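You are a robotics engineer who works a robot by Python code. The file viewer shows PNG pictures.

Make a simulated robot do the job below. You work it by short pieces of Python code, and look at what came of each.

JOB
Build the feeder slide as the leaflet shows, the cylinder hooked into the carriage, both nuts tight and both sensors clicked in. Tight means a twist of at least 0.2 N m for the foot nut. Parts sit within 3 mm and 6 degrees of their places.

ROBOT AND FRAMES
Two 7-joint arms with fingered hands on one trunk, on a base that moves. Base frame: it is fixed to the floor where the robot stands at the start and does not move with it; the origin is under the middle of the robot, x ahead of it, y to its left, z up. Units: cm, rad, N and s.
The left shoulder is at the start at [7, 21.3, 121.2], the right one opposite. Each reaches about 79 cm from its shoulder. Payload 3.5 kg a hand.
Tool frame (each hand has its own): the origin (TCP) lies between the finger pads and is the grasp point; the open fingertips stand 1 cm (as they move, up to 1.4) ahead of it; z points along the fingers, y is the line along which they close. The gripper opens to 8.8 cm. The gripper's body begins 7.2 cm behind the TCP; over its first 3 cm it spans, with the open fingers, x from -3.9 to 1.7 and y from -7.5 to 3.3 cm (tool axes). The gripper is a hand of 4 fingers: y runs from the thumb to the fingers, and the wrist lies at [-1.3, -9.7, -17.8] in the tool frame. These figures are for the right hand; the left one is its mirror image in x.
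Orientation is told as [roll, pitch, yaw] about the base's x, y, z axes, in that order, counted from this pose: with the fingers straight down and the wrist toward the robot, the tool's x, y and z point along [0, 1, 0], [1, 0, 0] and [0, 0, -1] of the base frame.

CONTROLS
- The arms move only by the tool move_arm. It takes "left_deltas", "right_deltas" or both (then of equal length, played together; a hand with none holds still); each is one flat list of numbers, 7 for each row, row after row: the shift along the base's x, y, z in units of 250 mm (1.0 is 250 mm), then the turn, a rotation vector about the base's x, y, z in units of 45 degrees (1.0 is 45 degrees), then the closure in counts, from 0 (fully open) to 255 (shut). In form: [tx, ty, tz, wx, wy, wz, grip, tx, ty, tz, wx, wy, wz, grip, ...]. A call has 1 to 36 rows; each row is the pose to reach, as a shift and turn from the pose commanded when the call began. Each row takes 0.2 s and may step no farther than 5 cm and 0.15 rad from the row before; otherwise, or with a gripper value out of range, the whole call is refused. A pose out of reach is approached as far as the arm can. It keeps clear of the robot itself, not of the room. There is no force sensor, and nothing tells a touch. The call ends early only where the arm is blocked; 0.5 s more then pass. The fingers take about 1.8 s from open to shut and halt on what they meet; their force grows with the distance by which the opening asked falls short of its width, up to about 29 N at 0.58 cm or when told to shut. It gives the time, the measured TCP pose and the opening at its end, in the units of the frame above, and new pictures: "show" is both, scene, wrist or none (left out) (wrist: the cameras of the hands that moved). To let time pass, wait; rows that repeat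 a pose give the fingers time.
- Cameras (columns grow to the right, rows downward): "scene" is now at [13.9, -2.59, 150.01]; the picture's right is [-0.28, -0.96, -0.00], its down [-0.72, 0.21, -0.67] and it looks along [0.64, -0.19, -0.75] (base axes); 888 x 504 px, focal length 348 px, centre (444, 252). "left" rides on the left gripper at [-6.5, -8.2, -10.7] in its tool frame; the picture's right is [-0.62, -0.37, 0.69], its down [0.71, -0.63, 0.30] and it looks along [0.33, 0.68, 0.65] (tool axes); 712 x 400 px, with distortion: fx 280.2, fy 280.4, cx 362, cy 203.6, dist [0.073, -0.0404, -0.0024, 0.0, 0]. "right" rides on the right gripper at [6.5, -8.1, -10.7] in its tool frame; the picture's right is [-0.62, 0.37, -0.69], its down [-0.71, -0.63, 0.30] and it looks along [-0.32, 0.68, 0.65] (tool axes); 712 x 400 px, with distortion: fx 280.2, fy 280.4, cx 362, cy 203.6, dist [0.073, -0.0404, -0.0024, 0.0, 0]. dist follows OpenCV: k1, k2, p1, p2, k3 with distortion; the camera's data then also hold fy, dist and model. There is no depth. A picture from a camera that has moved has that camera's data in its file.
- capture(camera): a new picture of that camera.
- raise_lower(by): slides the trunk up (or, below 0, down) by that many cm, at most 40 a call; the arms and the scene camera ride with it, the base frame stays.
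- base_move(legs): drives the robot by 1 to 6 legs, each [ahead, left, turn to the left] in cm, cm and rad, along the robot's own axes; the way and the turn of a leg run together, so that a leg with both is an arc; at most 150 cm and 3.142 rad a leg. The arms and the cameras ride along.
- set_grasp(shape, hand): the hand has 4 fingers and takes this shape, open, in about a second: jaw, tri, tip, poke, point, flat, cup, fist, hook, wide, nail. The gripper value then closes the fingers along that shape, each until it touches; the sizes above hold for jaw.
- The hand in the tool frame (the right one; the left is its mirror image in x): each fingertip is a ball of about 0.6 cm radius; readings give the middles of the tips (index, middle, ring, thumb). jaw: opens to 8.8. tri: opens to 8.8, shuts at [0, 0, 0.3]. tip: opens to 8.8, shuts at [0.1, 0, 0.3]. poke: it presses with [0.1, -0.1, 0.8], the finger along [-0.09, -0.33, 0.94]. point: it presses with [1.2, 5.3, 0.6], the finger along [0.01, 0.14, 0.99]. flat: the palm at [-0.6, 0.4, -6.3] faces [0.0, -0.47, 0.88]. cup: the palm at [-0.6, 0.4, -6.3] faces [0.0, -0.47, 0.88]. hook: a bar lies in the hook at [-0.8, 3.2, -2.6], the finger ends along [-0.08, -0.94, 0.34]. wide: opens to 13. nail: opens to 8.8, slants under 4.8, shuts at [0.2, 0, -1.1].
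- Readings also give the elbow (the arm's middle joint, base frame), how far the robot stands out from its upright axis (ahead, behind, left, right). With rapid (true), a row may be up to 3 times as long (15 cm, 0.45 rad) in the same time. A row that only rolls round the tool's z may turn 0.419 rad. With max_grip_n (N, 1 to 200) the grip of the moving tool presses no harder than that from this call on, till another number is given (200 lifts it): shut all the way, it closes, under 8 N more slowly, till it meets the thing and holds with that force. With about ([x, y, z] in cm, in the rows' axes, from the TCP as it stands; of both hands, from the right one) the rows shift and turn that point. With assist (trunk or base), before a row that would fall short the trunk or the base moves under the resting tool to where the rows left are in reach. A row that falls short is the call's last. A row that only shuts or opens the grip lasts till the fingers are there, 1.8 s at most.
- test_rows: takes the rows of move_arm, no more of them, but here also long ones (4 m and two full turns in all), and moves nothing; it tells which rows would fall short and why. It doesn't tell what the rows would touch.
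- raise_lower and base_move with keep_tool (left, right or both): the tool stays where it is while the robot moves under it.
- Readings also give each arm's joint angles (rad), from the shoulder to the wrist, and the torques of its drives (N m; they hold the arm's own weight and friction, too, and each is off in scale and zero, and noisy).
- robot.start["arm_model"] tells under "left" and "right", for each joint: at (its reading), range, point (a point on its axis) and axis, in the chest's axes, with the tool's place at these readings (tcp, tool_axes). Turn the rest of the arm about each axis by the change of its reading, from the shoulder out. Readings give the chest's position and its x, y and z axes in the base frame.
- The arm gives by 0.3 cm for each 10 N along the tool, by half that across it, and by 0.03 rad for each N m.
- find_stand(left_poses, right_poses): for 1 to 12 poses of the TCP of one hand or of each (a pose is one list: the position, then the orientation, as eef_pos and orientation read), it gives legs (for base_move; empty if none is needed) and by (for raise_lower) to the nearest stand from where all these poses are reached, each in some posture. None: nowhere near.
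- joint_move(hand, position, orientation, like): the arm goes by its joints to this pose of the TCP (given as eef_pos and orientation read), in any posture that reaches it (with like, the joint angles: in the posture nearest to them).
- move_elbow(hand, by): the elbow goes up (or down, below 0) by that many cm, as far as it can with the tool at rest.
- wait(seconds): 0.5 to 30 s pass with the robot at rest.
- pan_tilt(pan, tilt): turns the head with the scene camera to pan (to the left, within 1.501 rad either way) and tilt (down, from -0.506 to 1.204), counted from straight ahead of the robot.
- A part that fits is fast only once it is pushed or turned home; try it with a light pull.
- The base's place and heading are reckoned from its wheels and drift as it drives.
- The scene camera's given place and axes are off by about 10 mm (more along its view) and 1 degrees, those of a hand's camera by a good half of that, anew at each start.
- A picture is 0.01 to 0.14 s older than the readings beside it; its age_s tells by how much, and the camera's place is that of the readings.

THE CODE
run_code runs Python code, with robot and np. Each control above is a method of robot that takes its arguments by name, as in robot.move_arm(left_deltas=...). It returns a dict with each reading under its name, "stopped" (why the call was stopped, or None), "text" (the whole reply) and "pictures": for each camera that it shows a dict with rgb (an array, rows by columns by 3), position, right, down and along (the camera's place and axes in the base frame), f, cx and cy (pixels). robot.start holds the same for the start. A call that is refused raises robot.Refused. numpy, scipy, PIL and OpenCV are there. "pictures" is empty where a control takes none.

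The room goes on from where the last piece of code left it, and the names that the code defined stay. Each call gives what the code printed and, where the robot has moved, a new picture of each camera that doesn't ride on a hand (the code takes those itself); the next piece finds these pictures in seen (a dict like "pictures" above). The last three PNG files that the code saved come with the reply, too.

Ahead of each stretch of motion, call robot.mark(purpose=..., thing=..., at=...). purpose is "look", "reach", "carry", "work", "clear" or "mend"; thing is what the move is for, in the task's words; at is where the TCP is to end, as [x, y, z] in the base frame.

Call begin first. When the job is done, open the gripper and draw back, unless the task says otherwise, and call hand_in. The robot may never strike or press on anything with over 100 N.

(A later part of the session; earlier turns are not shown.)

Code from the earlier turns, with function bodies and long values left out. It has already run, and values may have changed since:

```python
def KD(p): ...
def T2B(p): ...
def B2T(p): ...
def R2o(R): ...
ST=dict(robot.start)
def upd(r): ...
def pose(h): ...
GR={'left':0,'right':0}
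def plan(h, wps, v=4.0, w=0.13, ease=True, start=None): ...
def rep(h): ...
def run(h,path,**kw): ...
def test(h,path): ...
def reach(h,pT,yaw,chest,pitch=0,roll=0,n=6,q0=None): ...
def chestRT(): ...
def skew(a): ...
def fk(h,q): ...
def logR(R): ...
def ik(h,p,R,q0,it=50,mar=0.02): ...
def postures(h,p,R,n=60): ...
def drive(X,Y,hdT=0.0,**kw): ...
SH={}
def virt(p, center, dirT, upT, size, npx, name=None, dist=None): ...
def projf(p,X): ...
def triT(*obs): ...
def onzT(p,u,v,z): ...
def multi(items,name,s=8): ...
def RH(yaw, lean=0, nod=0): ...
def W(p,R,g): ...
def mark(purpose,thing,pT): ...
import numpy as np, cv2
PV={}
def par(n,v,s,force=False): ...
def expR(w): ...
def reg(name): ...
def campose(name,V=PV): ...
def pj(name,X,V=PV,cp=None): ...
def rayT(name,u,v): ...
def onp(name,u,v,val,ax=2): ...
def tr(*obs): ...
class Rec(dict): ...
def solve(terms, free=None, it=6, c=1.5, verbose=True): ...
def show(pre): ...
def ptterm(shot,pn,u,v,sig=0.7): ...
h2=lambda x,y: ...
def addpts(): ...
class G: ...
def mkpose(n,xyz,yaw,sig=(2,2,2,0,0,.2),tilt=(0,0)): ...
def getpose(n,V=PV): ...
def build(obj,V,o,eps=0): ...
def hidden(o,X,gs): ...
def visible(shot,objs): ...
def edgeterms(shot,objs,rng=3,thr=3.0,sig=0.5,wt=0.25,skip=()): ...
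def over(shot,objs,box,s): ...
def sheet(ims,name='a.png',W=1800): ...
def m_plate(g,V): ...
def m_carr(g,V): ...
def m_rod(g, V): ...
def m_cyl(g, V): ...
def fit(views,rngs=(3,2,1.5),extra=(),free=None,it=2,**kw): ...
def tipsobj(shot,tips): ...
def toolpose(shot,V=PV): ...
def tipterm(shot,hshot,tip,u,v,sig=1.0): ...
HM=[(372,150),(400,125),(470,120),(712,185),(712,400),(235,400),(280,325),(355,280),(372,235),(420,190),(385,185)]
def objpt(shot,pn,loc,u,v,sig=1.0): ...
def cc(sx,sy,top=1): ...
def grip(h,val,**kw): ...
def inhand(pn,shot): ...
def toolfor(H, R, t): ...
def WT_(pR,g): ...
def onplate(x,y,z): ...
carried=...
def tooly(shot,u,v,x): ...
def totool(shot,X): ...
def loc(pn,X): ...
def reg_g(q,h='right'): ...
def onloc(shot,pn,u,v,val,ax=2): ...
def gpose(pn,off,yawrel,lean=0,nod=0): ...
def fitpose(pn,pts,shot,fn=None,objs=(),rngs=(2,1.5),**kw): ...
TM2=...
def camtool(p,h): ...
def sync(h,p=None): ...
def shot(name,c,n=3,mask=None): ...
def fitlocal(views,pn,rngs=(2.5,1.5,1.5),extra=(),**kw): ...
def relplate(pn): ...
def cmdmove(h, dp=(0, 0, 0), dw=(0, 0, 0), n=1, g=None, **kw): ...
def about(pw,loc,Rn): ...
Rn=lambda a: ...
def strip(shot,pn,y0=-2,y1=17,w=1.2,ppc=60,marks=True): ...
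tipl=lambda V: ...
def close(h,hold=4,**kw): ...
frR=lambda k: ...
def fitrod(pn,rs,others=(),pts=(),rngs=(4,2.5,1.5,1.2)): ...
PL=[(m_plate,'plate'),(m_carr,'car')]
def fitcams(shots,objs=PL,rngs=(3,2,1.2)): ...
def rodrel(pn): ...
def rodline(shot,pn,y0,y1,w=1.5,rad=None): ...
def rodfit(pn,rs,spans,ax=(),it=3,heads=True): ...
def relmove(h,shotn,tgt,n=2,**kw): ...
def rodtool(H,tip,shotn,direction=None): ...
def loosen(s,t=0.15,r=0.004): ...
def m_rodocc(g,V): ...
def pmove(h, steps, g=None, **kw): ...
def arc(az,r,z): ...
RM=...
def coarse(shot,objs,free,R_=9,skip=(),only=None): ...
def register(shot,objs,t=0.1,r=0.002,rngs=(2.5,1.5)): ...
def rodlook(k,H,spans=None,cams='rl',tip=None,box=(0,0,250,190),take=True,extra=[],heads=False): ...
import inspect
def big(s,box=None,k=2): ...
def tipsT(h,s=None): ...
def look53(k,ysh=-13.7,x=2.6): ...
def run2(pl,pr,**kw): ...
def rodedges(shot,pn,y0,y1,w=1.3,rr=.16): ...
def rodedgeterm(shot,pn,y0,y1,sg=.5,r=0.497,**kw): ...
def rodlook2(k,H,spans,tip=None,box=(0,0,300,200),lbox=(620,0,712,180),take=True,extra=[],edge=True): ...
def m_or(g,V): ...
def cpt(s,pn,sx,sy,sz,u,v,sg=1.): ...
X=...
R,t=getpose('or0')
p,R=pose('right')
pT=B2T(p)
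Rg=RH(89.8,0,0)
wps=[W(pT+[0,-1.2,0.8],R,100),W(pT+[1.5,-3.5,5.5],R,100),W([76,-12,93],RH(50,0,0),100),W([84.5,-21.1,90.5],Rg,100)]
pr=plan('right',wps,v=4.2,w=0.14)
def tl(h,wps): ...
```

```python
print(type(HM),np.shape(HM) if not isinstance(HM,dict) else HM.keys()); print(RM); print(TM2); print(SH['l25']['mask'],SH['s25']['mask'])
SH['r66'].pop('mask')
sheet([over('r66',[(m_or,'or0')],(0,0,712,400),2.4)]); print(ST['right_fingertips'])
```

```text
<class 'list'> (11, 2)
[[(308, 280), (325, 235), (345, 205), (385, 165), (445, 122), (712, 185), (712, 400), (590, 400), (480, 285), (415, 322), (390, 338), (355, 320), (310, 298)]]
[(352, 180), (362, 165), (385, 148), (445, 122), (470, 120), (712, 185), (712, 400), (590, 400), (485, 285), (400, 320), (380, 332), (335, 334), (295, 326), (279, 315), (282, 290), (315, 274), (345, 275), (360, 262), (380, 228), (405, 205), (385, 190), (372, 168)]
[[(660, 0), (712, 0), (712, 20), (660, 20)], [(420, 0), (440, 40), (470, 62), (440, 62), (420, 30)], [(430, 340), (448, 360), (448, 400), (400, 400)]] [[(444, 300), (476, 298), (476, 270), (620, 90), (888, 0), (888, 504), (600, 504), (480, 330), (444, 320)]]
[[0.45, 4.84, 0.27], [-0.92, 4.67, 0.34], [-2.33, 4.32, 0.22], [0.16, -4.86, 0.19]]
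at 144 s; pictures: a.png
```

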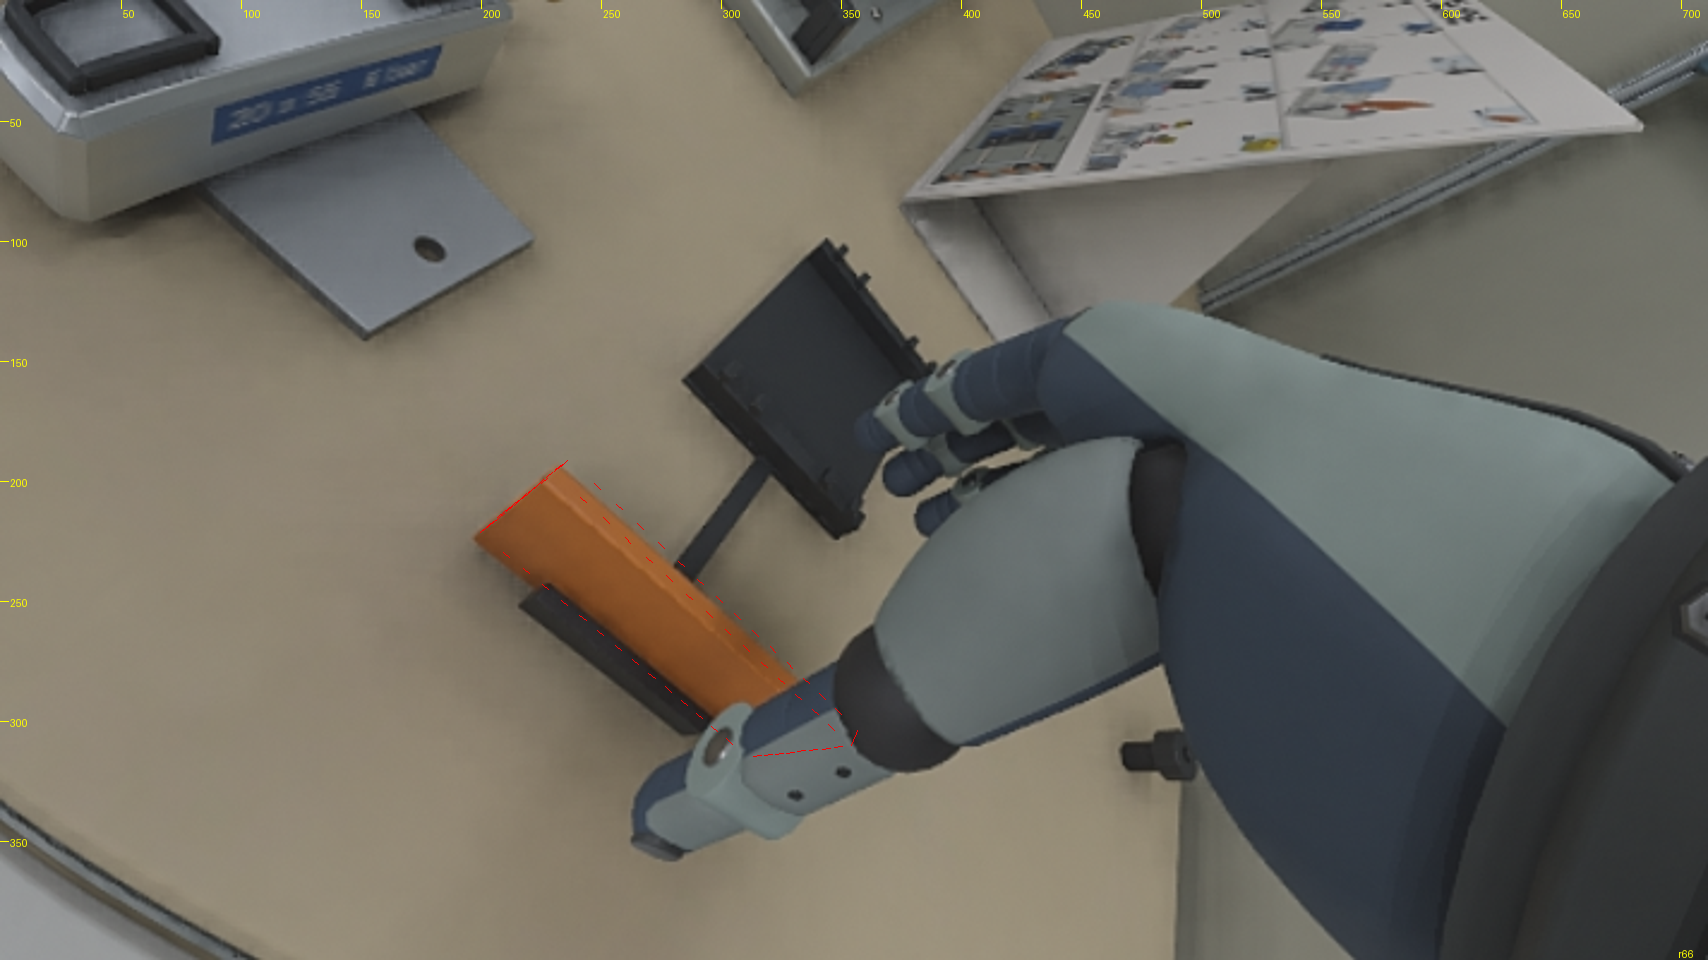

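```python
JM=[[(352,180),(362,165),(385,148),(445,122),(712,185),(712,400),(590,400),(485,285),(400,320),(335,350),(280,362),(258,355),(262,325),(284,310),(295,288),(345,272),(360,255),(378,222),(360,205)]]
SH['r66']['mask']=JM
X2=X+[cpt('r66','or0',-1,-1,0,197,223),cpt('r66','or0',-1,-1,1,225,199),cpt('r66','or0',-1,1,1,233,192.5)]
fr=lambda k:k.startswith(('or0.','O.','r66.','r55.','r51.'))
solve(X2,free=fr,c=50)
def m_hold(g,V): g.B.append((g.R,g.t,np.array([-3.2,-1.,-1]),np.array([3.2,1.,.95]))) if False else None
solve(X2+edgeterms('r66',[(m_or,'or0')],2)+edgeterms('s66',[(m_or,'or0')],1.5),free=fr,c=5); show('or0.'); show('O.'); show('r66.'); print([f(PV).round(1) for f in X2])
Ho=inhand('or0','r66'); print(Ho[0].round(3),Ho[1].round(2))
sheet([over('r66',[(m_or,'or0')],(180,180,380,330),5),over('s66',[(m_or,'or0')],(545,205,595,280),8)])
```

```text
n 24 median|r| 0.26 rms 0.46
n 66 median|r| 0.41 rms 0.58
or0.x=84.54(0.04) or0.y=-21.20(0.05) or0.z=82.08(0.07) or0.rx=0.0031(0.0092) or0.ry=-0.0017(0.0046) or0.a=-0.0006(0.0067)
O.L=5.06(0.04) O.T=0.28(0.01) O.H=4.65(0.07)
r66.t0=0.03(0.04) r66.r0=0.0001(0.0015) r66.t1=0.02(0.04) r66.r1=0.0001(0.0015) r66.t2=0.01(0.04) r66.r2=-0.0001(0.0015)
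[array([0.5, 0.1]), array([0.4, 0.1]), array([0.7, 0.4]), array([ 0.4, -0.5]), array([-0.5, -0.4]), array([0.1, 0.9]), array([-0.2, -0.8]), array([-0.2,  0.7]), array([-0.2,  1.2]), array([-0.6,  0.6]), array([0.4, 0.6]), array([-0. ,  0.3])]
[[-1.     0.004  0.008]
 [ 0.004  1.    -0.001]
 [-0.008 -0.001 -1.   ]] [-0.08 -0.23  8.26]
at 144 s; pictures: a.png
```

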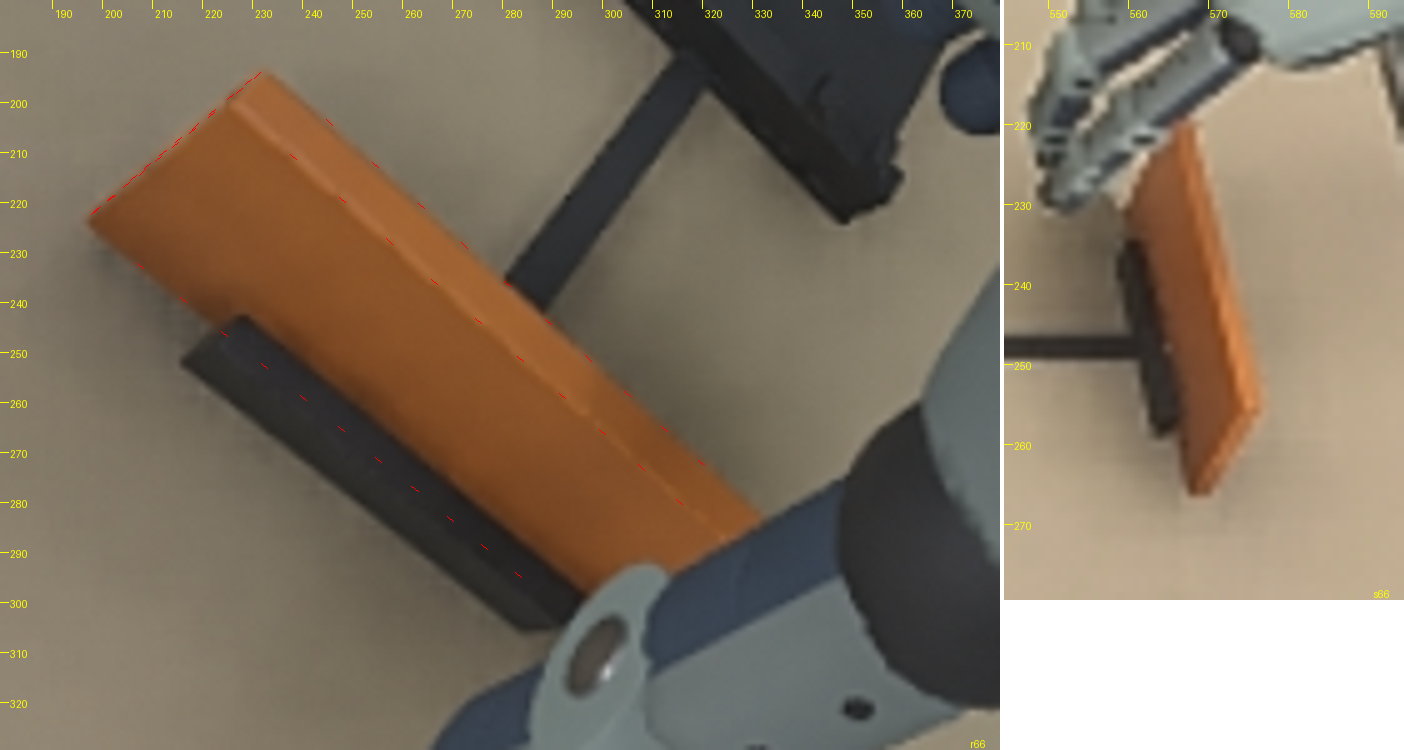

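```python
d=np.array([-0.2,-0.18,-4.15])
pmove('right',[list(d*s)+[g] for s,g in ((.1,28),(.28,56),(.48,84),(.68,112),(.85,140),(.96,168),(1,190))])
pmove('right',[[0,0,0,255]]*4,max_grip_n=12); print(ST['right_fingertips'])
mark('carry','orange end plate into the posts',[68.2,6.66,87.5])
pmove('right',[[0,0,0.4],[0,0,1.2],[0,0,2.2],[-0.3,0.3,3.4],[-1,1.0,4.6]]); print(ST['right_fingertips'])
shot('r67','right',mask=RM); shot('s67','scene',mask=SH['s25']['mask'])
Ho=(Ho[0],np.array([-0.28,-0.05,4.11])); carried('or67',Ho,'r67',sig=(.3,.3,.3,.1,.1,.1))
sheet([over('r67',[(m_or,'or67')],(150,100,450,380),4),over('s67',[(m_or,'or67')],(540,195,600,280),8)])
```

```text
right T [ 84.25 -21.22  86.06] rpy(deg) [ 0.4  0.1 89.8] w 2.36 q [1.662, 0.576, 0.534, 0.932, 0.016, -1.042, -2.016] elbowT [ 61. -29. 121.] tau [15.51, -1.08, 2.81, -4.97, -0.5, -0.23, 0.05] t 146.0
right T [ 84.28 -21.19  86.11] rpy(deg) [ 0.3  0.1 89.9] w 0.0 q [1.663, 0.576, 0.534, 0.932, 0.014, -1.042, -2.018] elbowT [ 61. -29. 121.] tau [15.16, -0.98, 2.16, -4.77, -0.23, -0.12, 0.14] t 147.9
[[0.58, 0.46, 0.36], [-0.92, 0.43, 0.23], [-2.36, 0.4, 0.16], [0.03, -0.88, 0.26]]
right T [ 83.21 -20.09  91.02] rpy(deg) [ 0.2  0.  89.8] w 0.0 q [1.859, 0.618, 0.473, 1.147, 0.056, -0.988, -1.991] elbowT [ 60. -31. 126.] tau [14.99, -1.47, 2.89, -4.67, -0.44, -0.26, 0.1] t 149.4
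[[0.28, 0.56, 0.48], [-0.92, 0.43, 0.23], [-2.35, 0.22, -0.13], [0.11, -0.83, 0.28]]
at 149 s; pictures: scene, a.png
```

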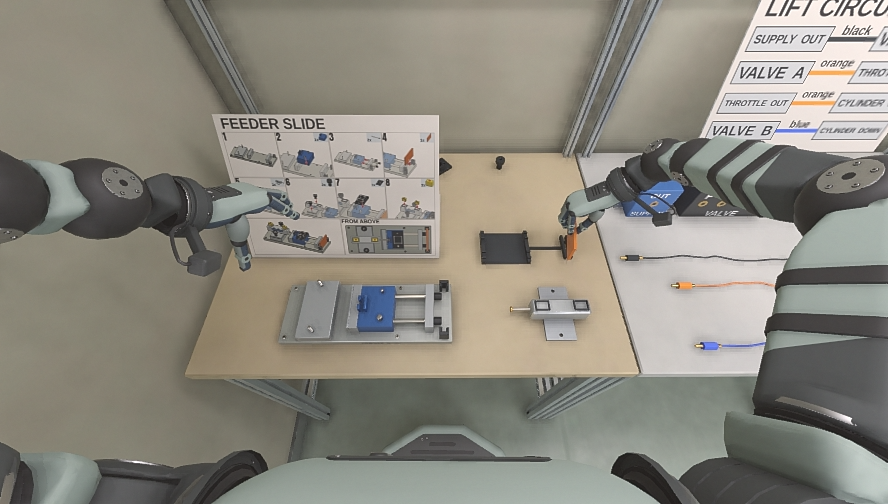

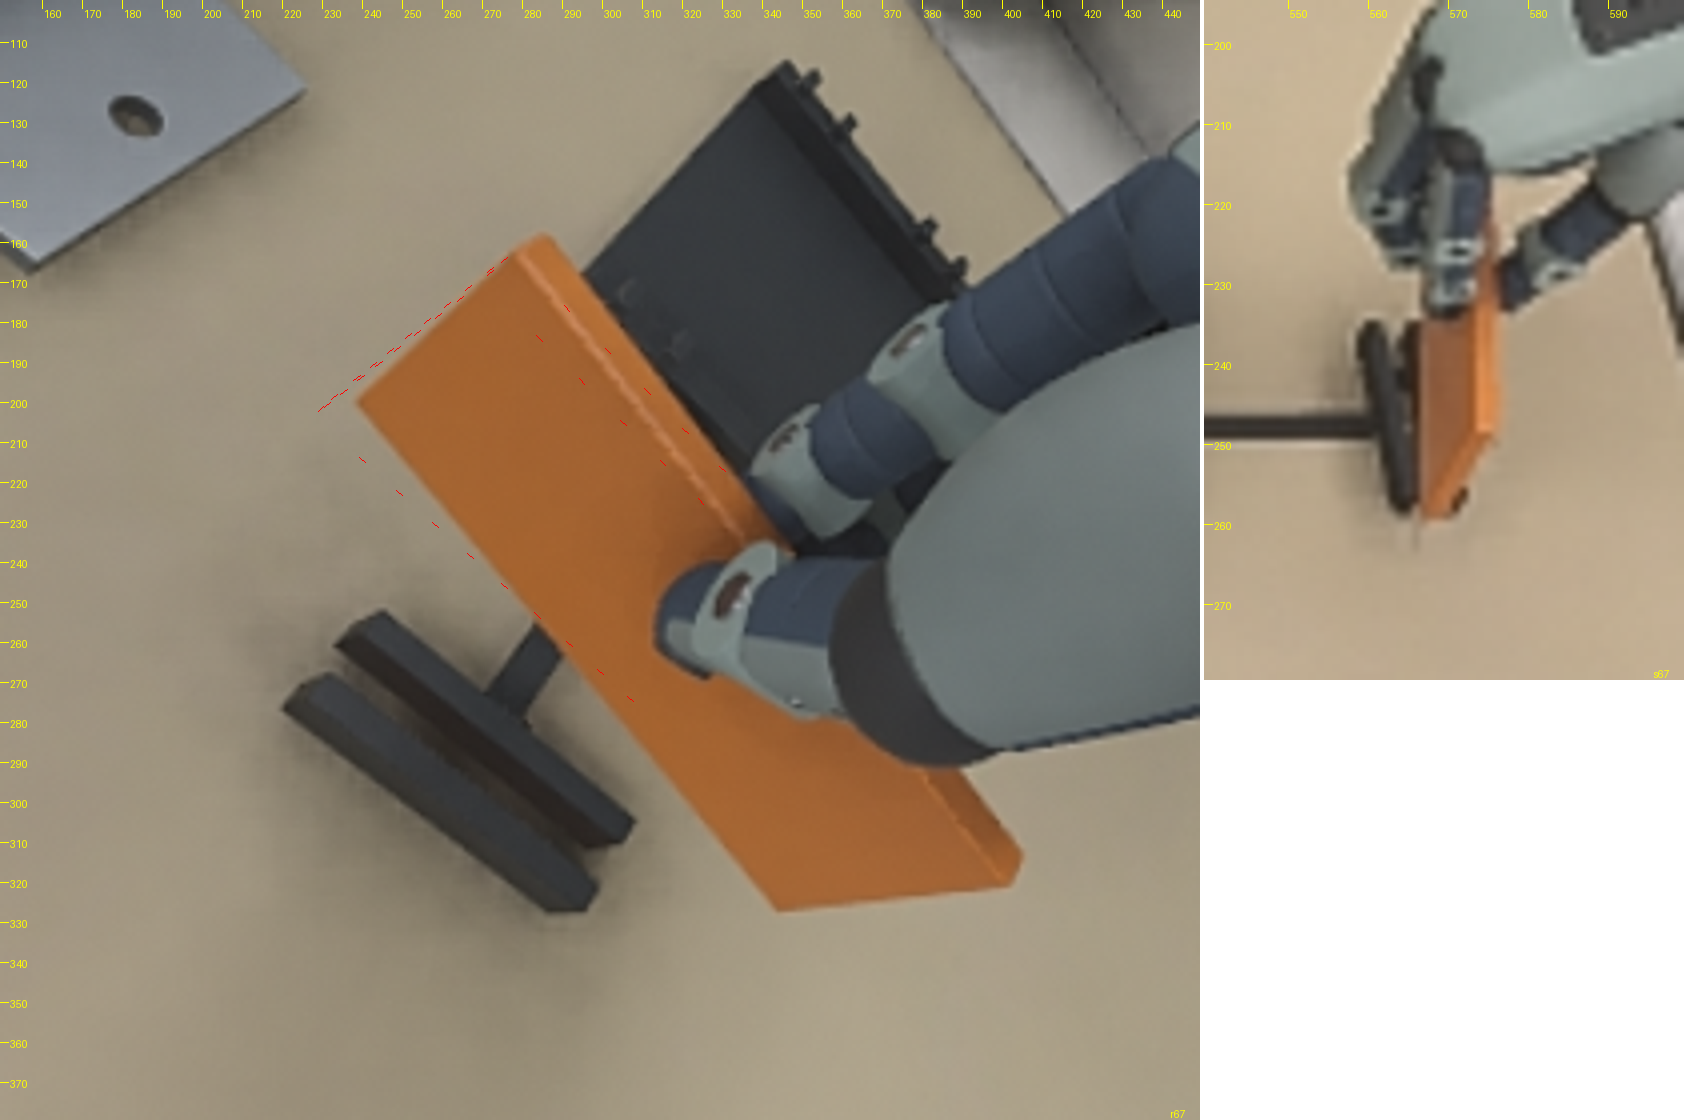

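```python
OM=[[(335,215),(350,197),(385,170),(445,122),(712,185),(712,400),(590,400),(480,280),(395,292),(380,294),(345,282),(310,265),(312,246),(335,232)]]
SH['r67']['mask']=OM; register('s67',PL,t=.1)
P67=lambda s,pn:[cpt(s,pn,-1,-1,0,238.5,199.5),cpt(s,pn,-1,-1,1,278,163),cpt(s,pn,-1,1,1,285,157.5),cpt(s,pn,1,-1,0,343.7,327),cpt(s,pn,1,-1,1,401.5,321),cpt(s,pn,1,1,1,405.5,313)]
carried('or67',Ho,'r67',sig=(.3,.3,.3,.15,.1,.2))
X3=P67('r67','or67')+[cpt('s67','or67',-1,1,0,566.8,259.3),cpt('s67','or67',-1,-1,1,576.5,248.5)]
fr=lambda k:k.startswith(('or67.','or0.','O.','r66.','r55.','r51.'))
solve(X3+X2,free=fr,c=50)
solve(X3+X2+edgeterms('r67',[(m_or,'or67')],2)+edgeterms('r66',[(m_or,'or0')],2),free=fr,c=5); show('or67.'); show('O.'); print([f(PV).round(1) for f in X3])
Ho=inhand('or67','r67'); print(Ho[0].round(3),Ho[1].round(2))
sheet([over('r67',[(m_or,'or67')],(200,130,450,350),5),over('s67',[(m_or,'or67')],(540,195,600,280),8)])
```

```text
s67 shift [0.  0.5] [-0.01 -0.   -0.  ] [ 0.0003  0.0002 -0.0006]
n 40 median|r| 0.24 rms 0.46
n 132 median|r| 0.41 rms 0.58
or67.x=83.61(0.04) or67.y=-20.26(0.05) or67.z=86.73(0.09) or67.rx=-0.0172(0.0085) or67.ry=-0.0489(0.0065) or67.a=-0.1762(0.0055)
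O.L=5.00(0.03) O.T=0.28(0.01) O.H=4.68(0.05)
[array([-0.9,  0.3]), array([-0.1, -0.5]), array([1. , 0.3]), array([0.7, 0.6]), array([0.3, 0.4]), array([ 0. , -0.3]), array([-0.6,  0. ]), array([-0.8, -0. ])]
[[-0.984 -0.172  0.048]
 [-0.171  0.985  0.025]
 [-0.052  0.016 -0.999]] [-0.41 -0.17  4.29]
at 149 s; pictures: a.png
```

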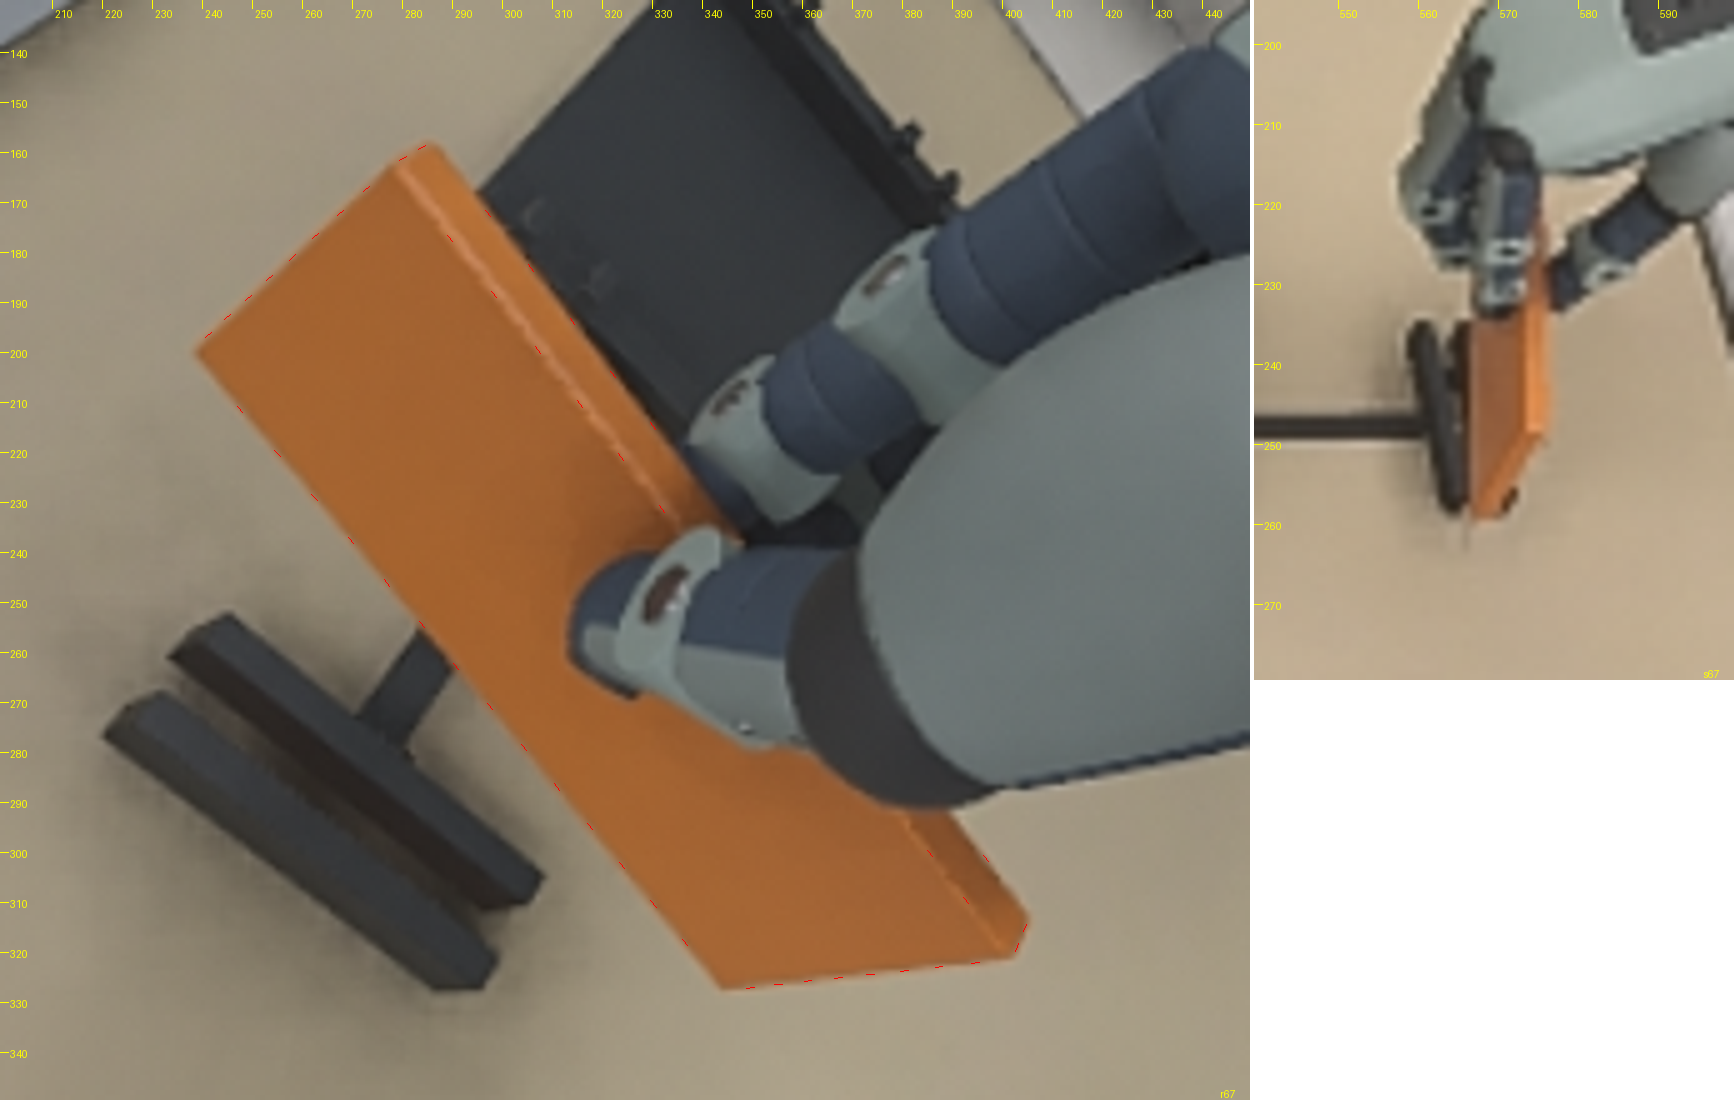

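```python
Rp,tp=getpose('plate')
tg=toolfor(Ho,Rp,tp+Rp@np.array([0,-14.81,3.3])); print(tg[0],np.degrees(R2o(np.array([T2B(c) for c in tg[1].T]).T)))
path=plan('right',[WT_((np.array([75,-5.5,93.5]),tg[1]),255),WT_((tg[0]+[0.5,-1.0,1.7],tg[1]),255),WT_(tg,255)],v=3.6)
print(len(path)); test('right',path); run('right',path); print(ST['right_fingertips'])
RODS=[(m_rodocc,'ra54'),(m_rodocc,'ra65')]
def orlook(k,H,take=True,box=(130,60,450,380)):
    pn=f'or{k}'; r,l=f'r{k}',f'l{k}'
    if take: shot(r,'right',mask=OM); shot(l,'left',mask=SH['l25']['mask'])
    carried(pn,H,r,sig=(.2,.2,.2,.05,.05,.05))
    def occ(g,V): m_or(g,V)
    for s in (r,l):
        loosen(s,.1,.002); fr=lambda k:k.startswith(s+'.')
        d=coarse(s,PL+RODS+[(m_or,pn)],fr,only=(0,1))
        for rg in (2.5,1.5): solve(edgeterms(s,PL+RODS+[(m_or,pn)],rg,skip=('or',)),free=fr,it=2,verbose=False)
        print(s,d,np.round([PV[f'{s}.t{i}'] for i in range(3)],2))
    carried(pn,H,r,sig=(.2,.2,.2,.05,.05,.05)); fr=lambda k:k.startswith(pn+'.')
    for rg in (4,2.5,1.5): solve(edgeterms(r,PL+[(m_or,pn)],rg)+edgeterms(l,PL+[(m_or,pn)],min(rg,2.5)),free=fr,it=2,verbose=False,c=4)
    relplate(pn); H=inhand(pn,r); print(H[0].round(3).tolist(),H[1].round(2))
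    sheet([over(r,PL+[(m_or,pn)],box,3.3),over(l,PL+[(m_or,pn)],(550,0,712,140),4.4)]); return H
Ho2=orlook(68,Ho)
```

```text
[67.98443267  6.68410873 91.14012693] [ 2.76293441 -1.42254943 80.83502346]
11
every row is in reach
right fingertips at the last pose, as now bent (base frame): [[66.1, -15.9, 90.7], [67.3, -16.2, 90.8], [68.6, -16.8, 90.9], [66.1, -17.4, 90.7]]
right T [68.08  6.73 91.07] rpy(deg) [  2.9  -1.7 100.7] w 0.0 q [1.918, 0.353, 0.756, 1.852, 0.169, -0.361, -1.728] elbowT [ 63. -22. 129.] tau [14.0, 0.21, 3.74, -0.69, -0.75, -0.11, 0.02] t 152.6
[[0.35, 0.38, 0.4], [-0.92, 0.43, 0.23], [-2.3, 0.28, -0.04], [-0.05, -0.93, 0.24]]
r68 [-0.5  1. ] [-0.08  0.1  -0.03]
l68 [-1.  1.] [-0.06 -0.08  0.04]
or68 in plate [  0.055 -14.929   3.217] deg [-0.66 -0.08  4.57]
[[-0.994, -0.094, 0.048], [-0.092, 0.995, 0.04], [-0.052, 0.035, -0.998]] [-0.4  -0.28  4.26]
at 153 s; pictures: scene, a.png
```

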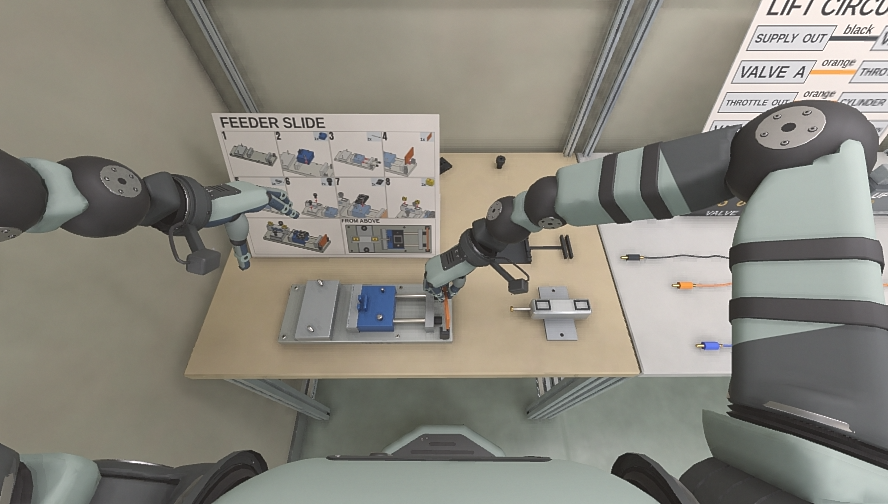

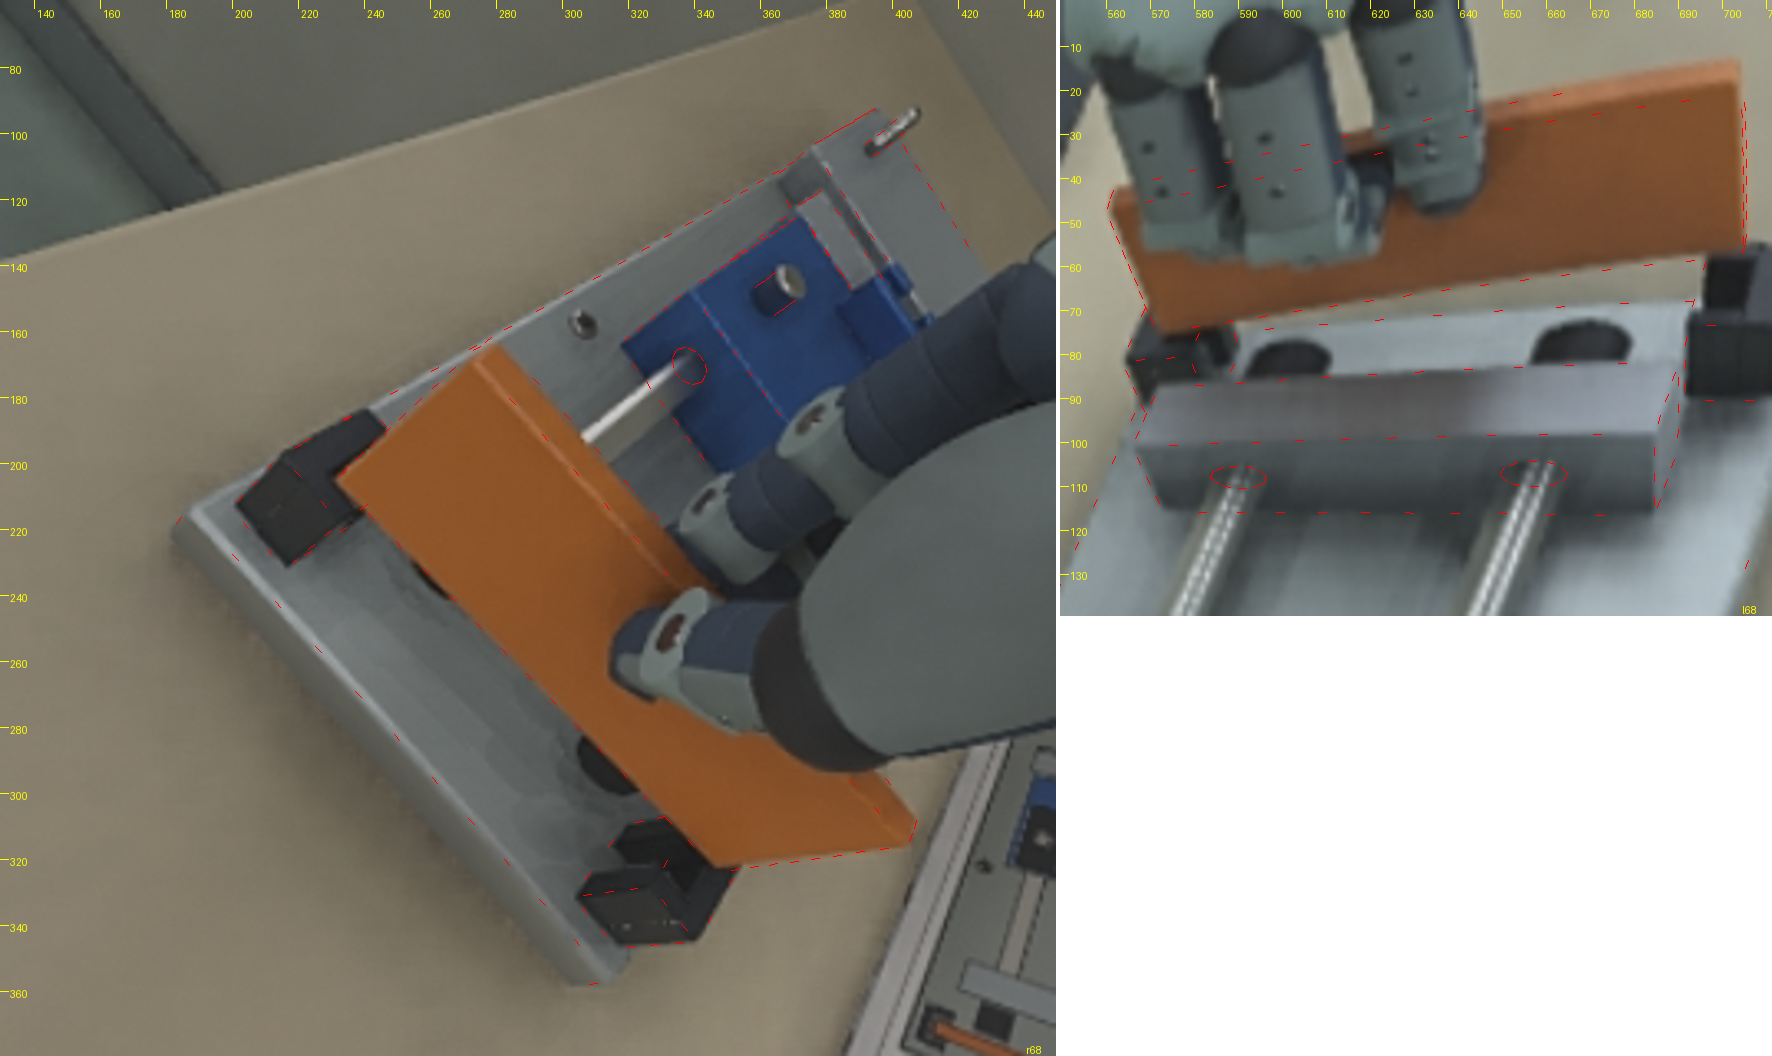

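```python
Ho=Ho2
tg=toolfor(Ho,Rp,tp+Rp@np.array([0,-14.81,2.9])); relmove('right','r68',tg,n=3); print(ST['right_fingertips'])
Ho2=orlook(69,Ho)
```

```text
right T [67.85  6.68 90.83] rpy(deg) [ 3.  -2.  96.2] w 0.0 q [1.908, 0.372, 0.761, 1.883, 0.162, -0.29, -1.677] elbowT [ 63. -24. 129.] tau [13.11, -0.09, 4.1, -1.24, -0.8, -0.18, 0.07] t 153.6
[[0.43, 0.51, 0.39], [-0.86, 0.48, 0.39], [-2.3, 0.28, -0.04], [-0.05, -0.93, 0.24]]
r69 [-1.5 -1. ] [ 0.11  0.06 -0.07]
l69 [-1.  1.] [-0.07 -0.1   0.05]
or69 in plate [ -0.044 -14.843   2.977] deg [0.73 0.68 0.85]
[[-0.996, -0.083, 0.042], [-0.082, 0.996, 0.021], [-0.043, 0.018, -0.999]] [-0.39 -0.28  4.23]
at 154 s; pictures: scene, a.png
```

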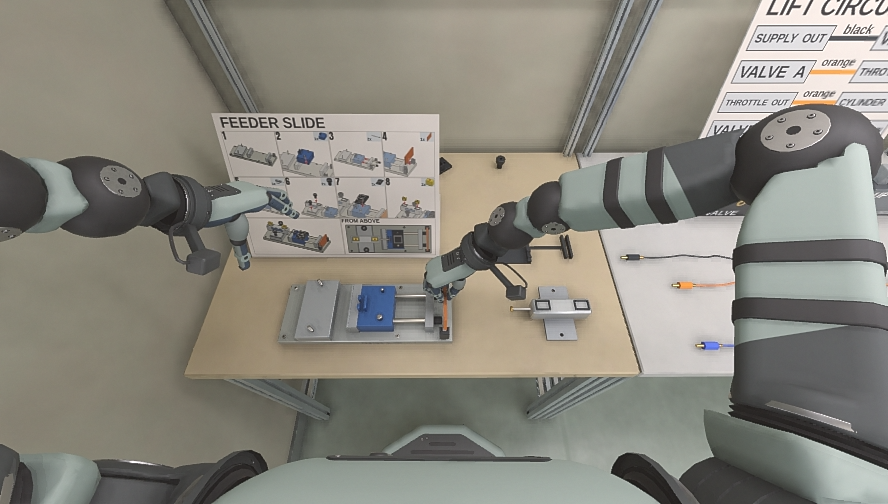

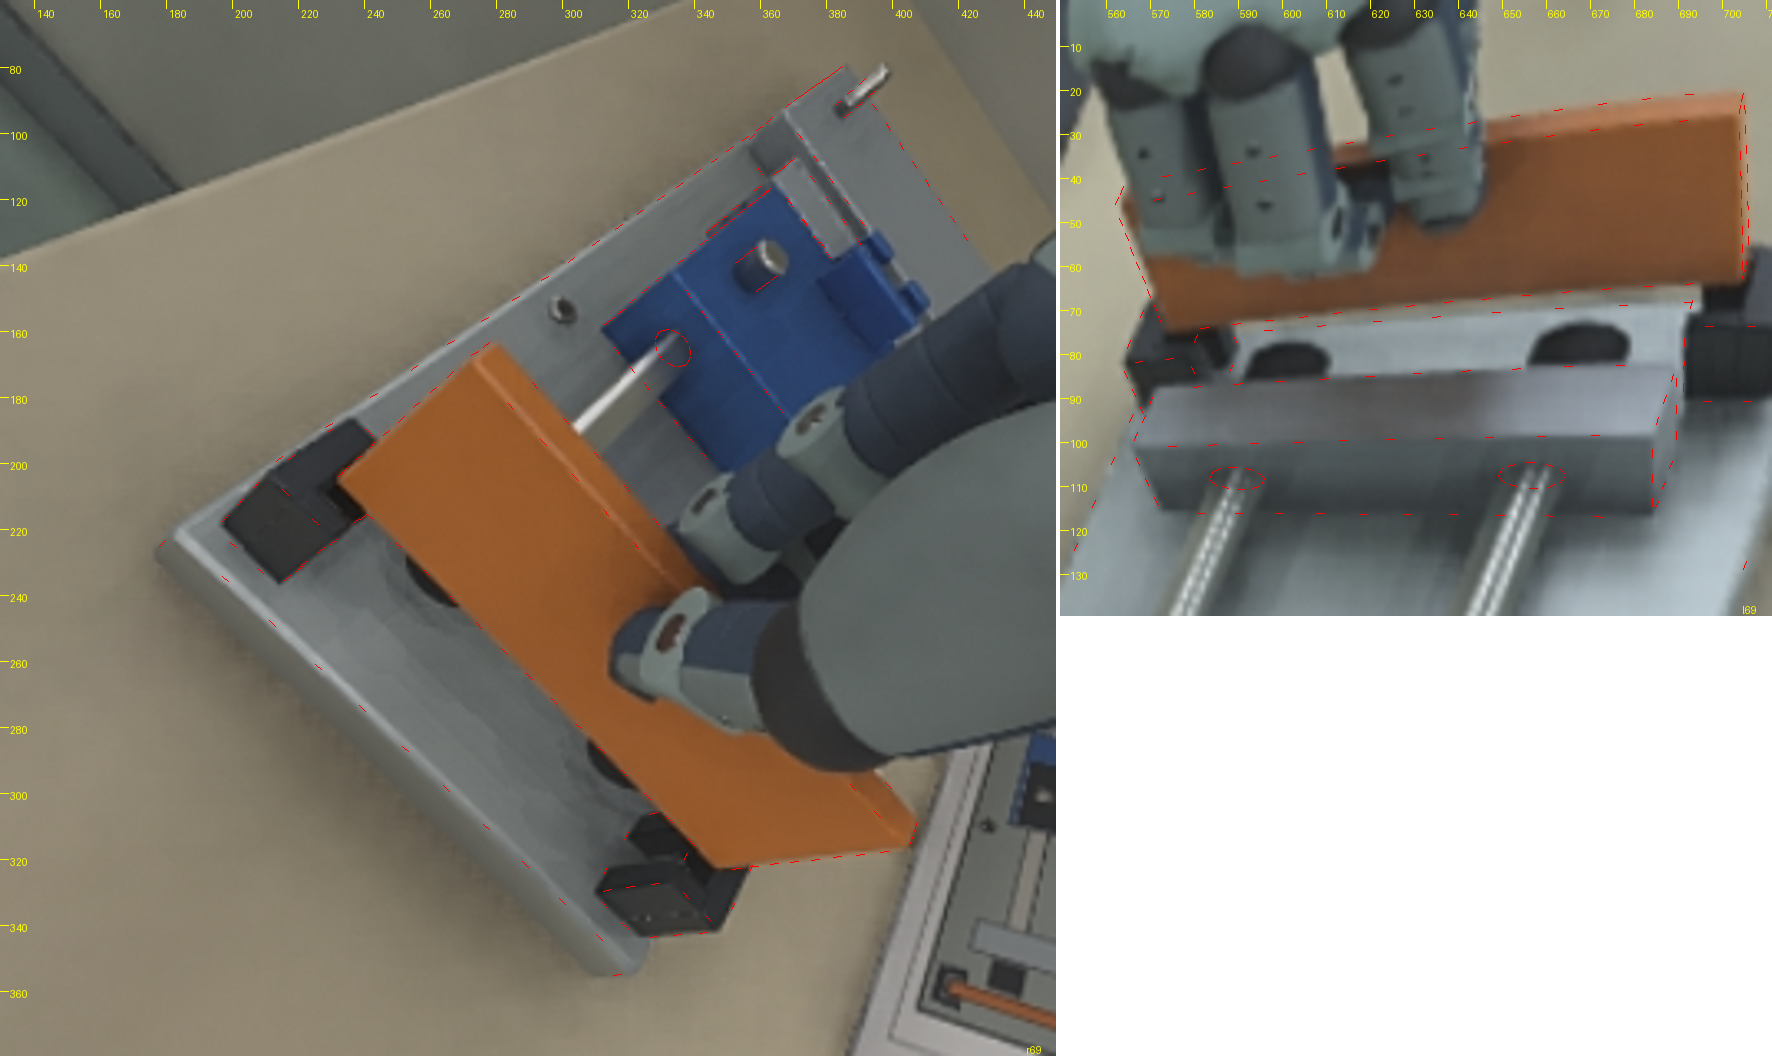

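```python
Ho=Ho2
mark('work','orange end plate down the slots',[67.9,6.7,87.8])
tg=toolfor(Ho,Rp,tp+Rp@np.array([0,-14.81,1.9])); relmove('right','r69',tg,n=4); print(ST['right_fingertips'])
Ho2=orlook(70,Ho)
```

```text
right T [67.94  6.83 89.54] rpy(deg) [ 2.1 -1.4 95.4] w 0.0 q [1.888, 0.36, 0.75, 1.883, 0.157, -0.243, -1.684] elbowT [ 63. -23. 128.] tau [13.42, -0.39, 3.91, -0.43, -0.82, 0.07, 0.0] t 154.7
[[0.43, 0.51, 0.39], [-0.86, 0.48, 0.39], [-2.3, 0.28, -0.04], [-0.05, -0.93, 0.24]]
r70 [-2.  1.] [0.06 0.04 0.16]
l70 [-1.  1.] [-0.07 -0.09  0.05]
or70 in plate [  0.026 -14.768   1.942] deg [0.28 0.2  0.27]
[[-0.996, -0.078, 0.034], [-0.078, 0.997, 0.021], [-0.036, 0.018, -0.999]] [-0.37 -0.29  4.21]
at 155 s; pictures: scene, a.png
```

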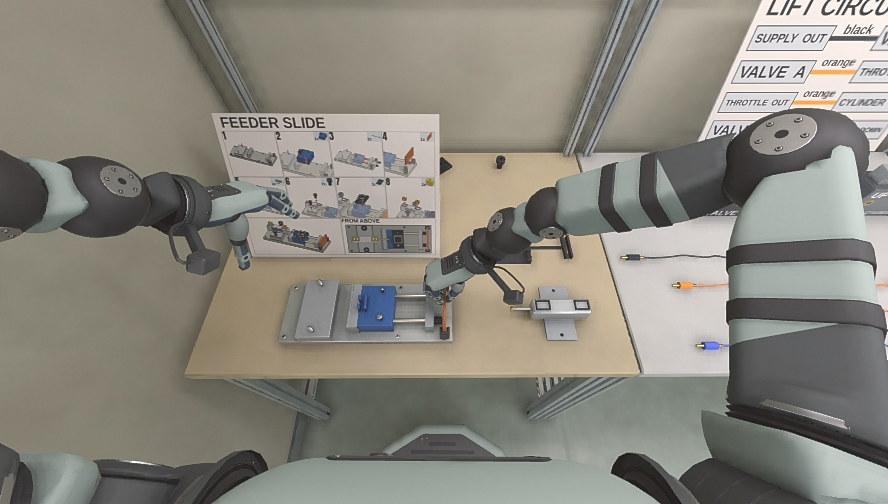

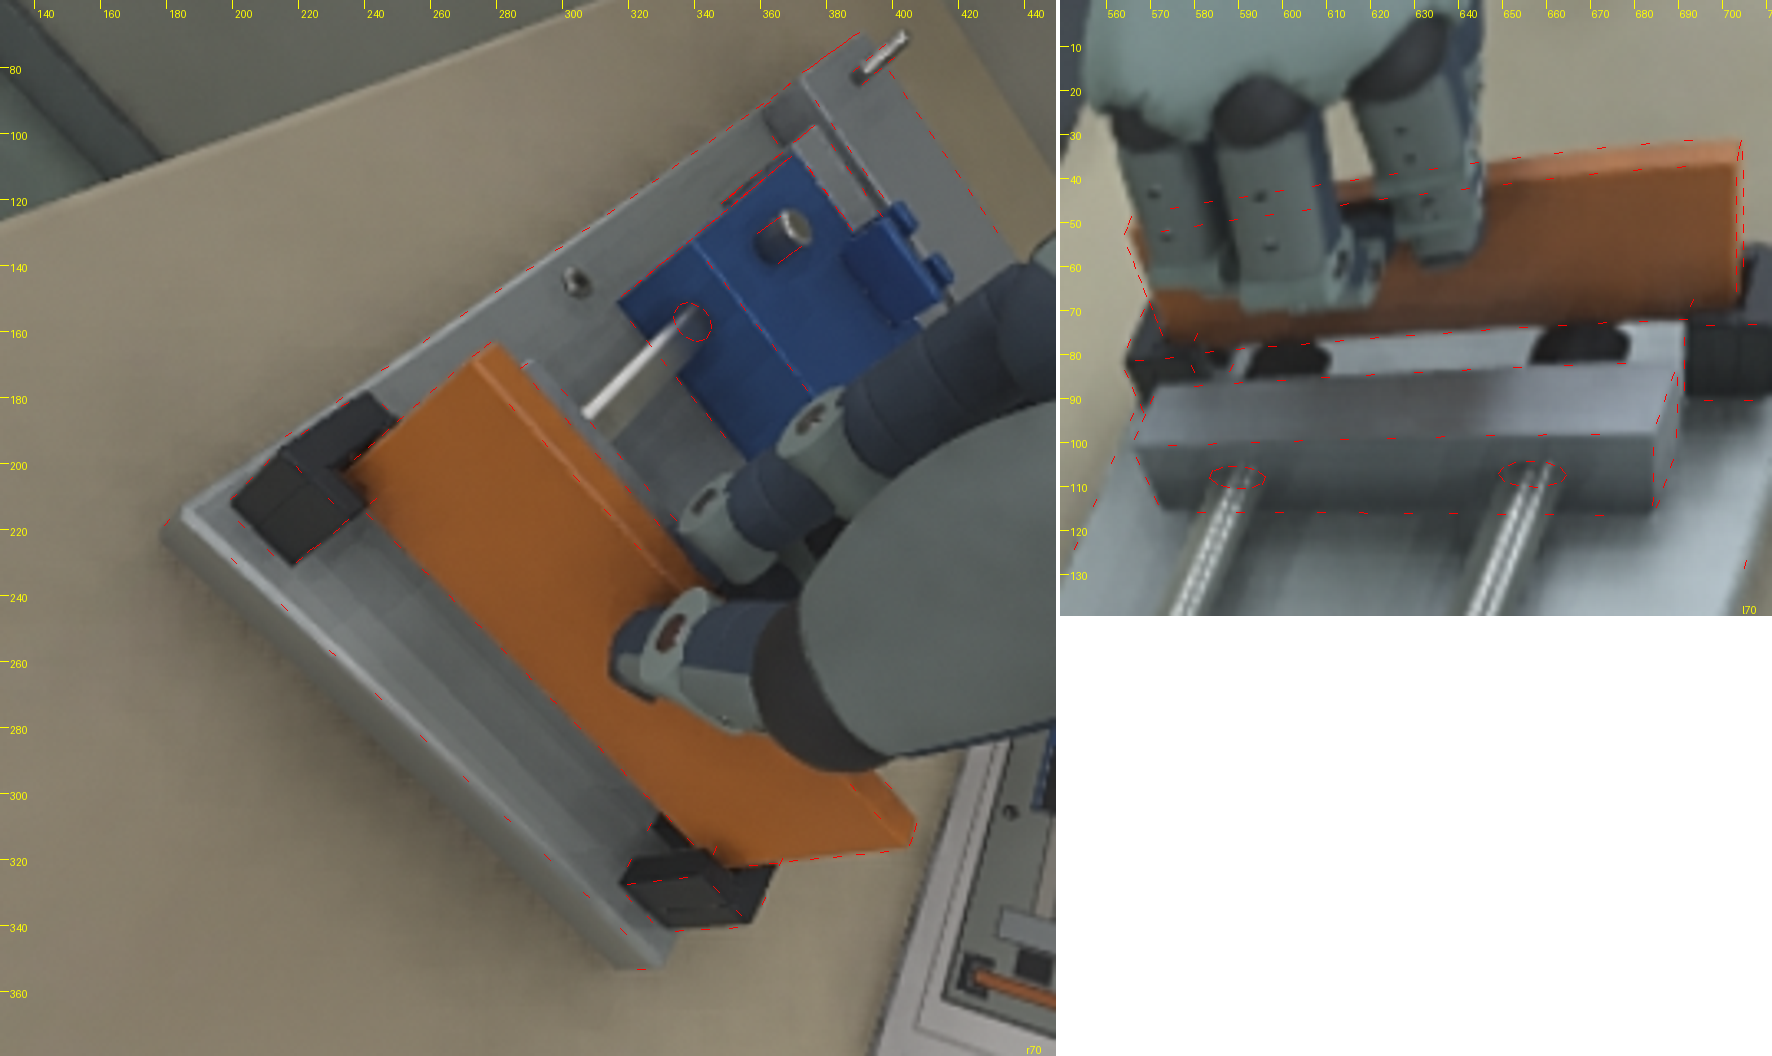

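```python
Ho=Ho2
pmove('right',[[0,-0.02,-0.5],[0,-0.04,-1.1],[0,-0.04,-1.6],[0,-0.04,-1.9],[0,-0.04,-2.08]]); print(ST['right_fingertips'])
Ho2=orlook(71,Ho)
```

```text
right T [67.99  6.74 87.83] rpy(deg) [ 2.  -1.5 95.4] w 0.0 q [1.841, 0.342, 0.733, 1.848, 0.134, -0.23, -1.71] elbowT [ 63. -23. 126.] tau [11.89, -0.06, 2.44, -0.66, -0.21, 0.01, -0.05] t 156.0
[[0.38, 0.36, 0.4], [-0.86, 0.48, 0.39], [-2.3, 0.28, -0.04], [-0.11, -0.93, 0.34]]
r71 [-1.  0.] [0.04 0.06 0.05]
l71 [-1.5  1. ] [-0.11 -0.11  0.08]
or71 in plate [  0.054 -14.851   0.117] deg [-0.59  0.21  0.02]
[[-0.996, -0.084, 0.031], [-0.083, 0.996, 0.037], [-0.034, 0.034, -0.999]] [-0.35 -0.32  4.21]
at 156 s; pictures: scene, a.png
```

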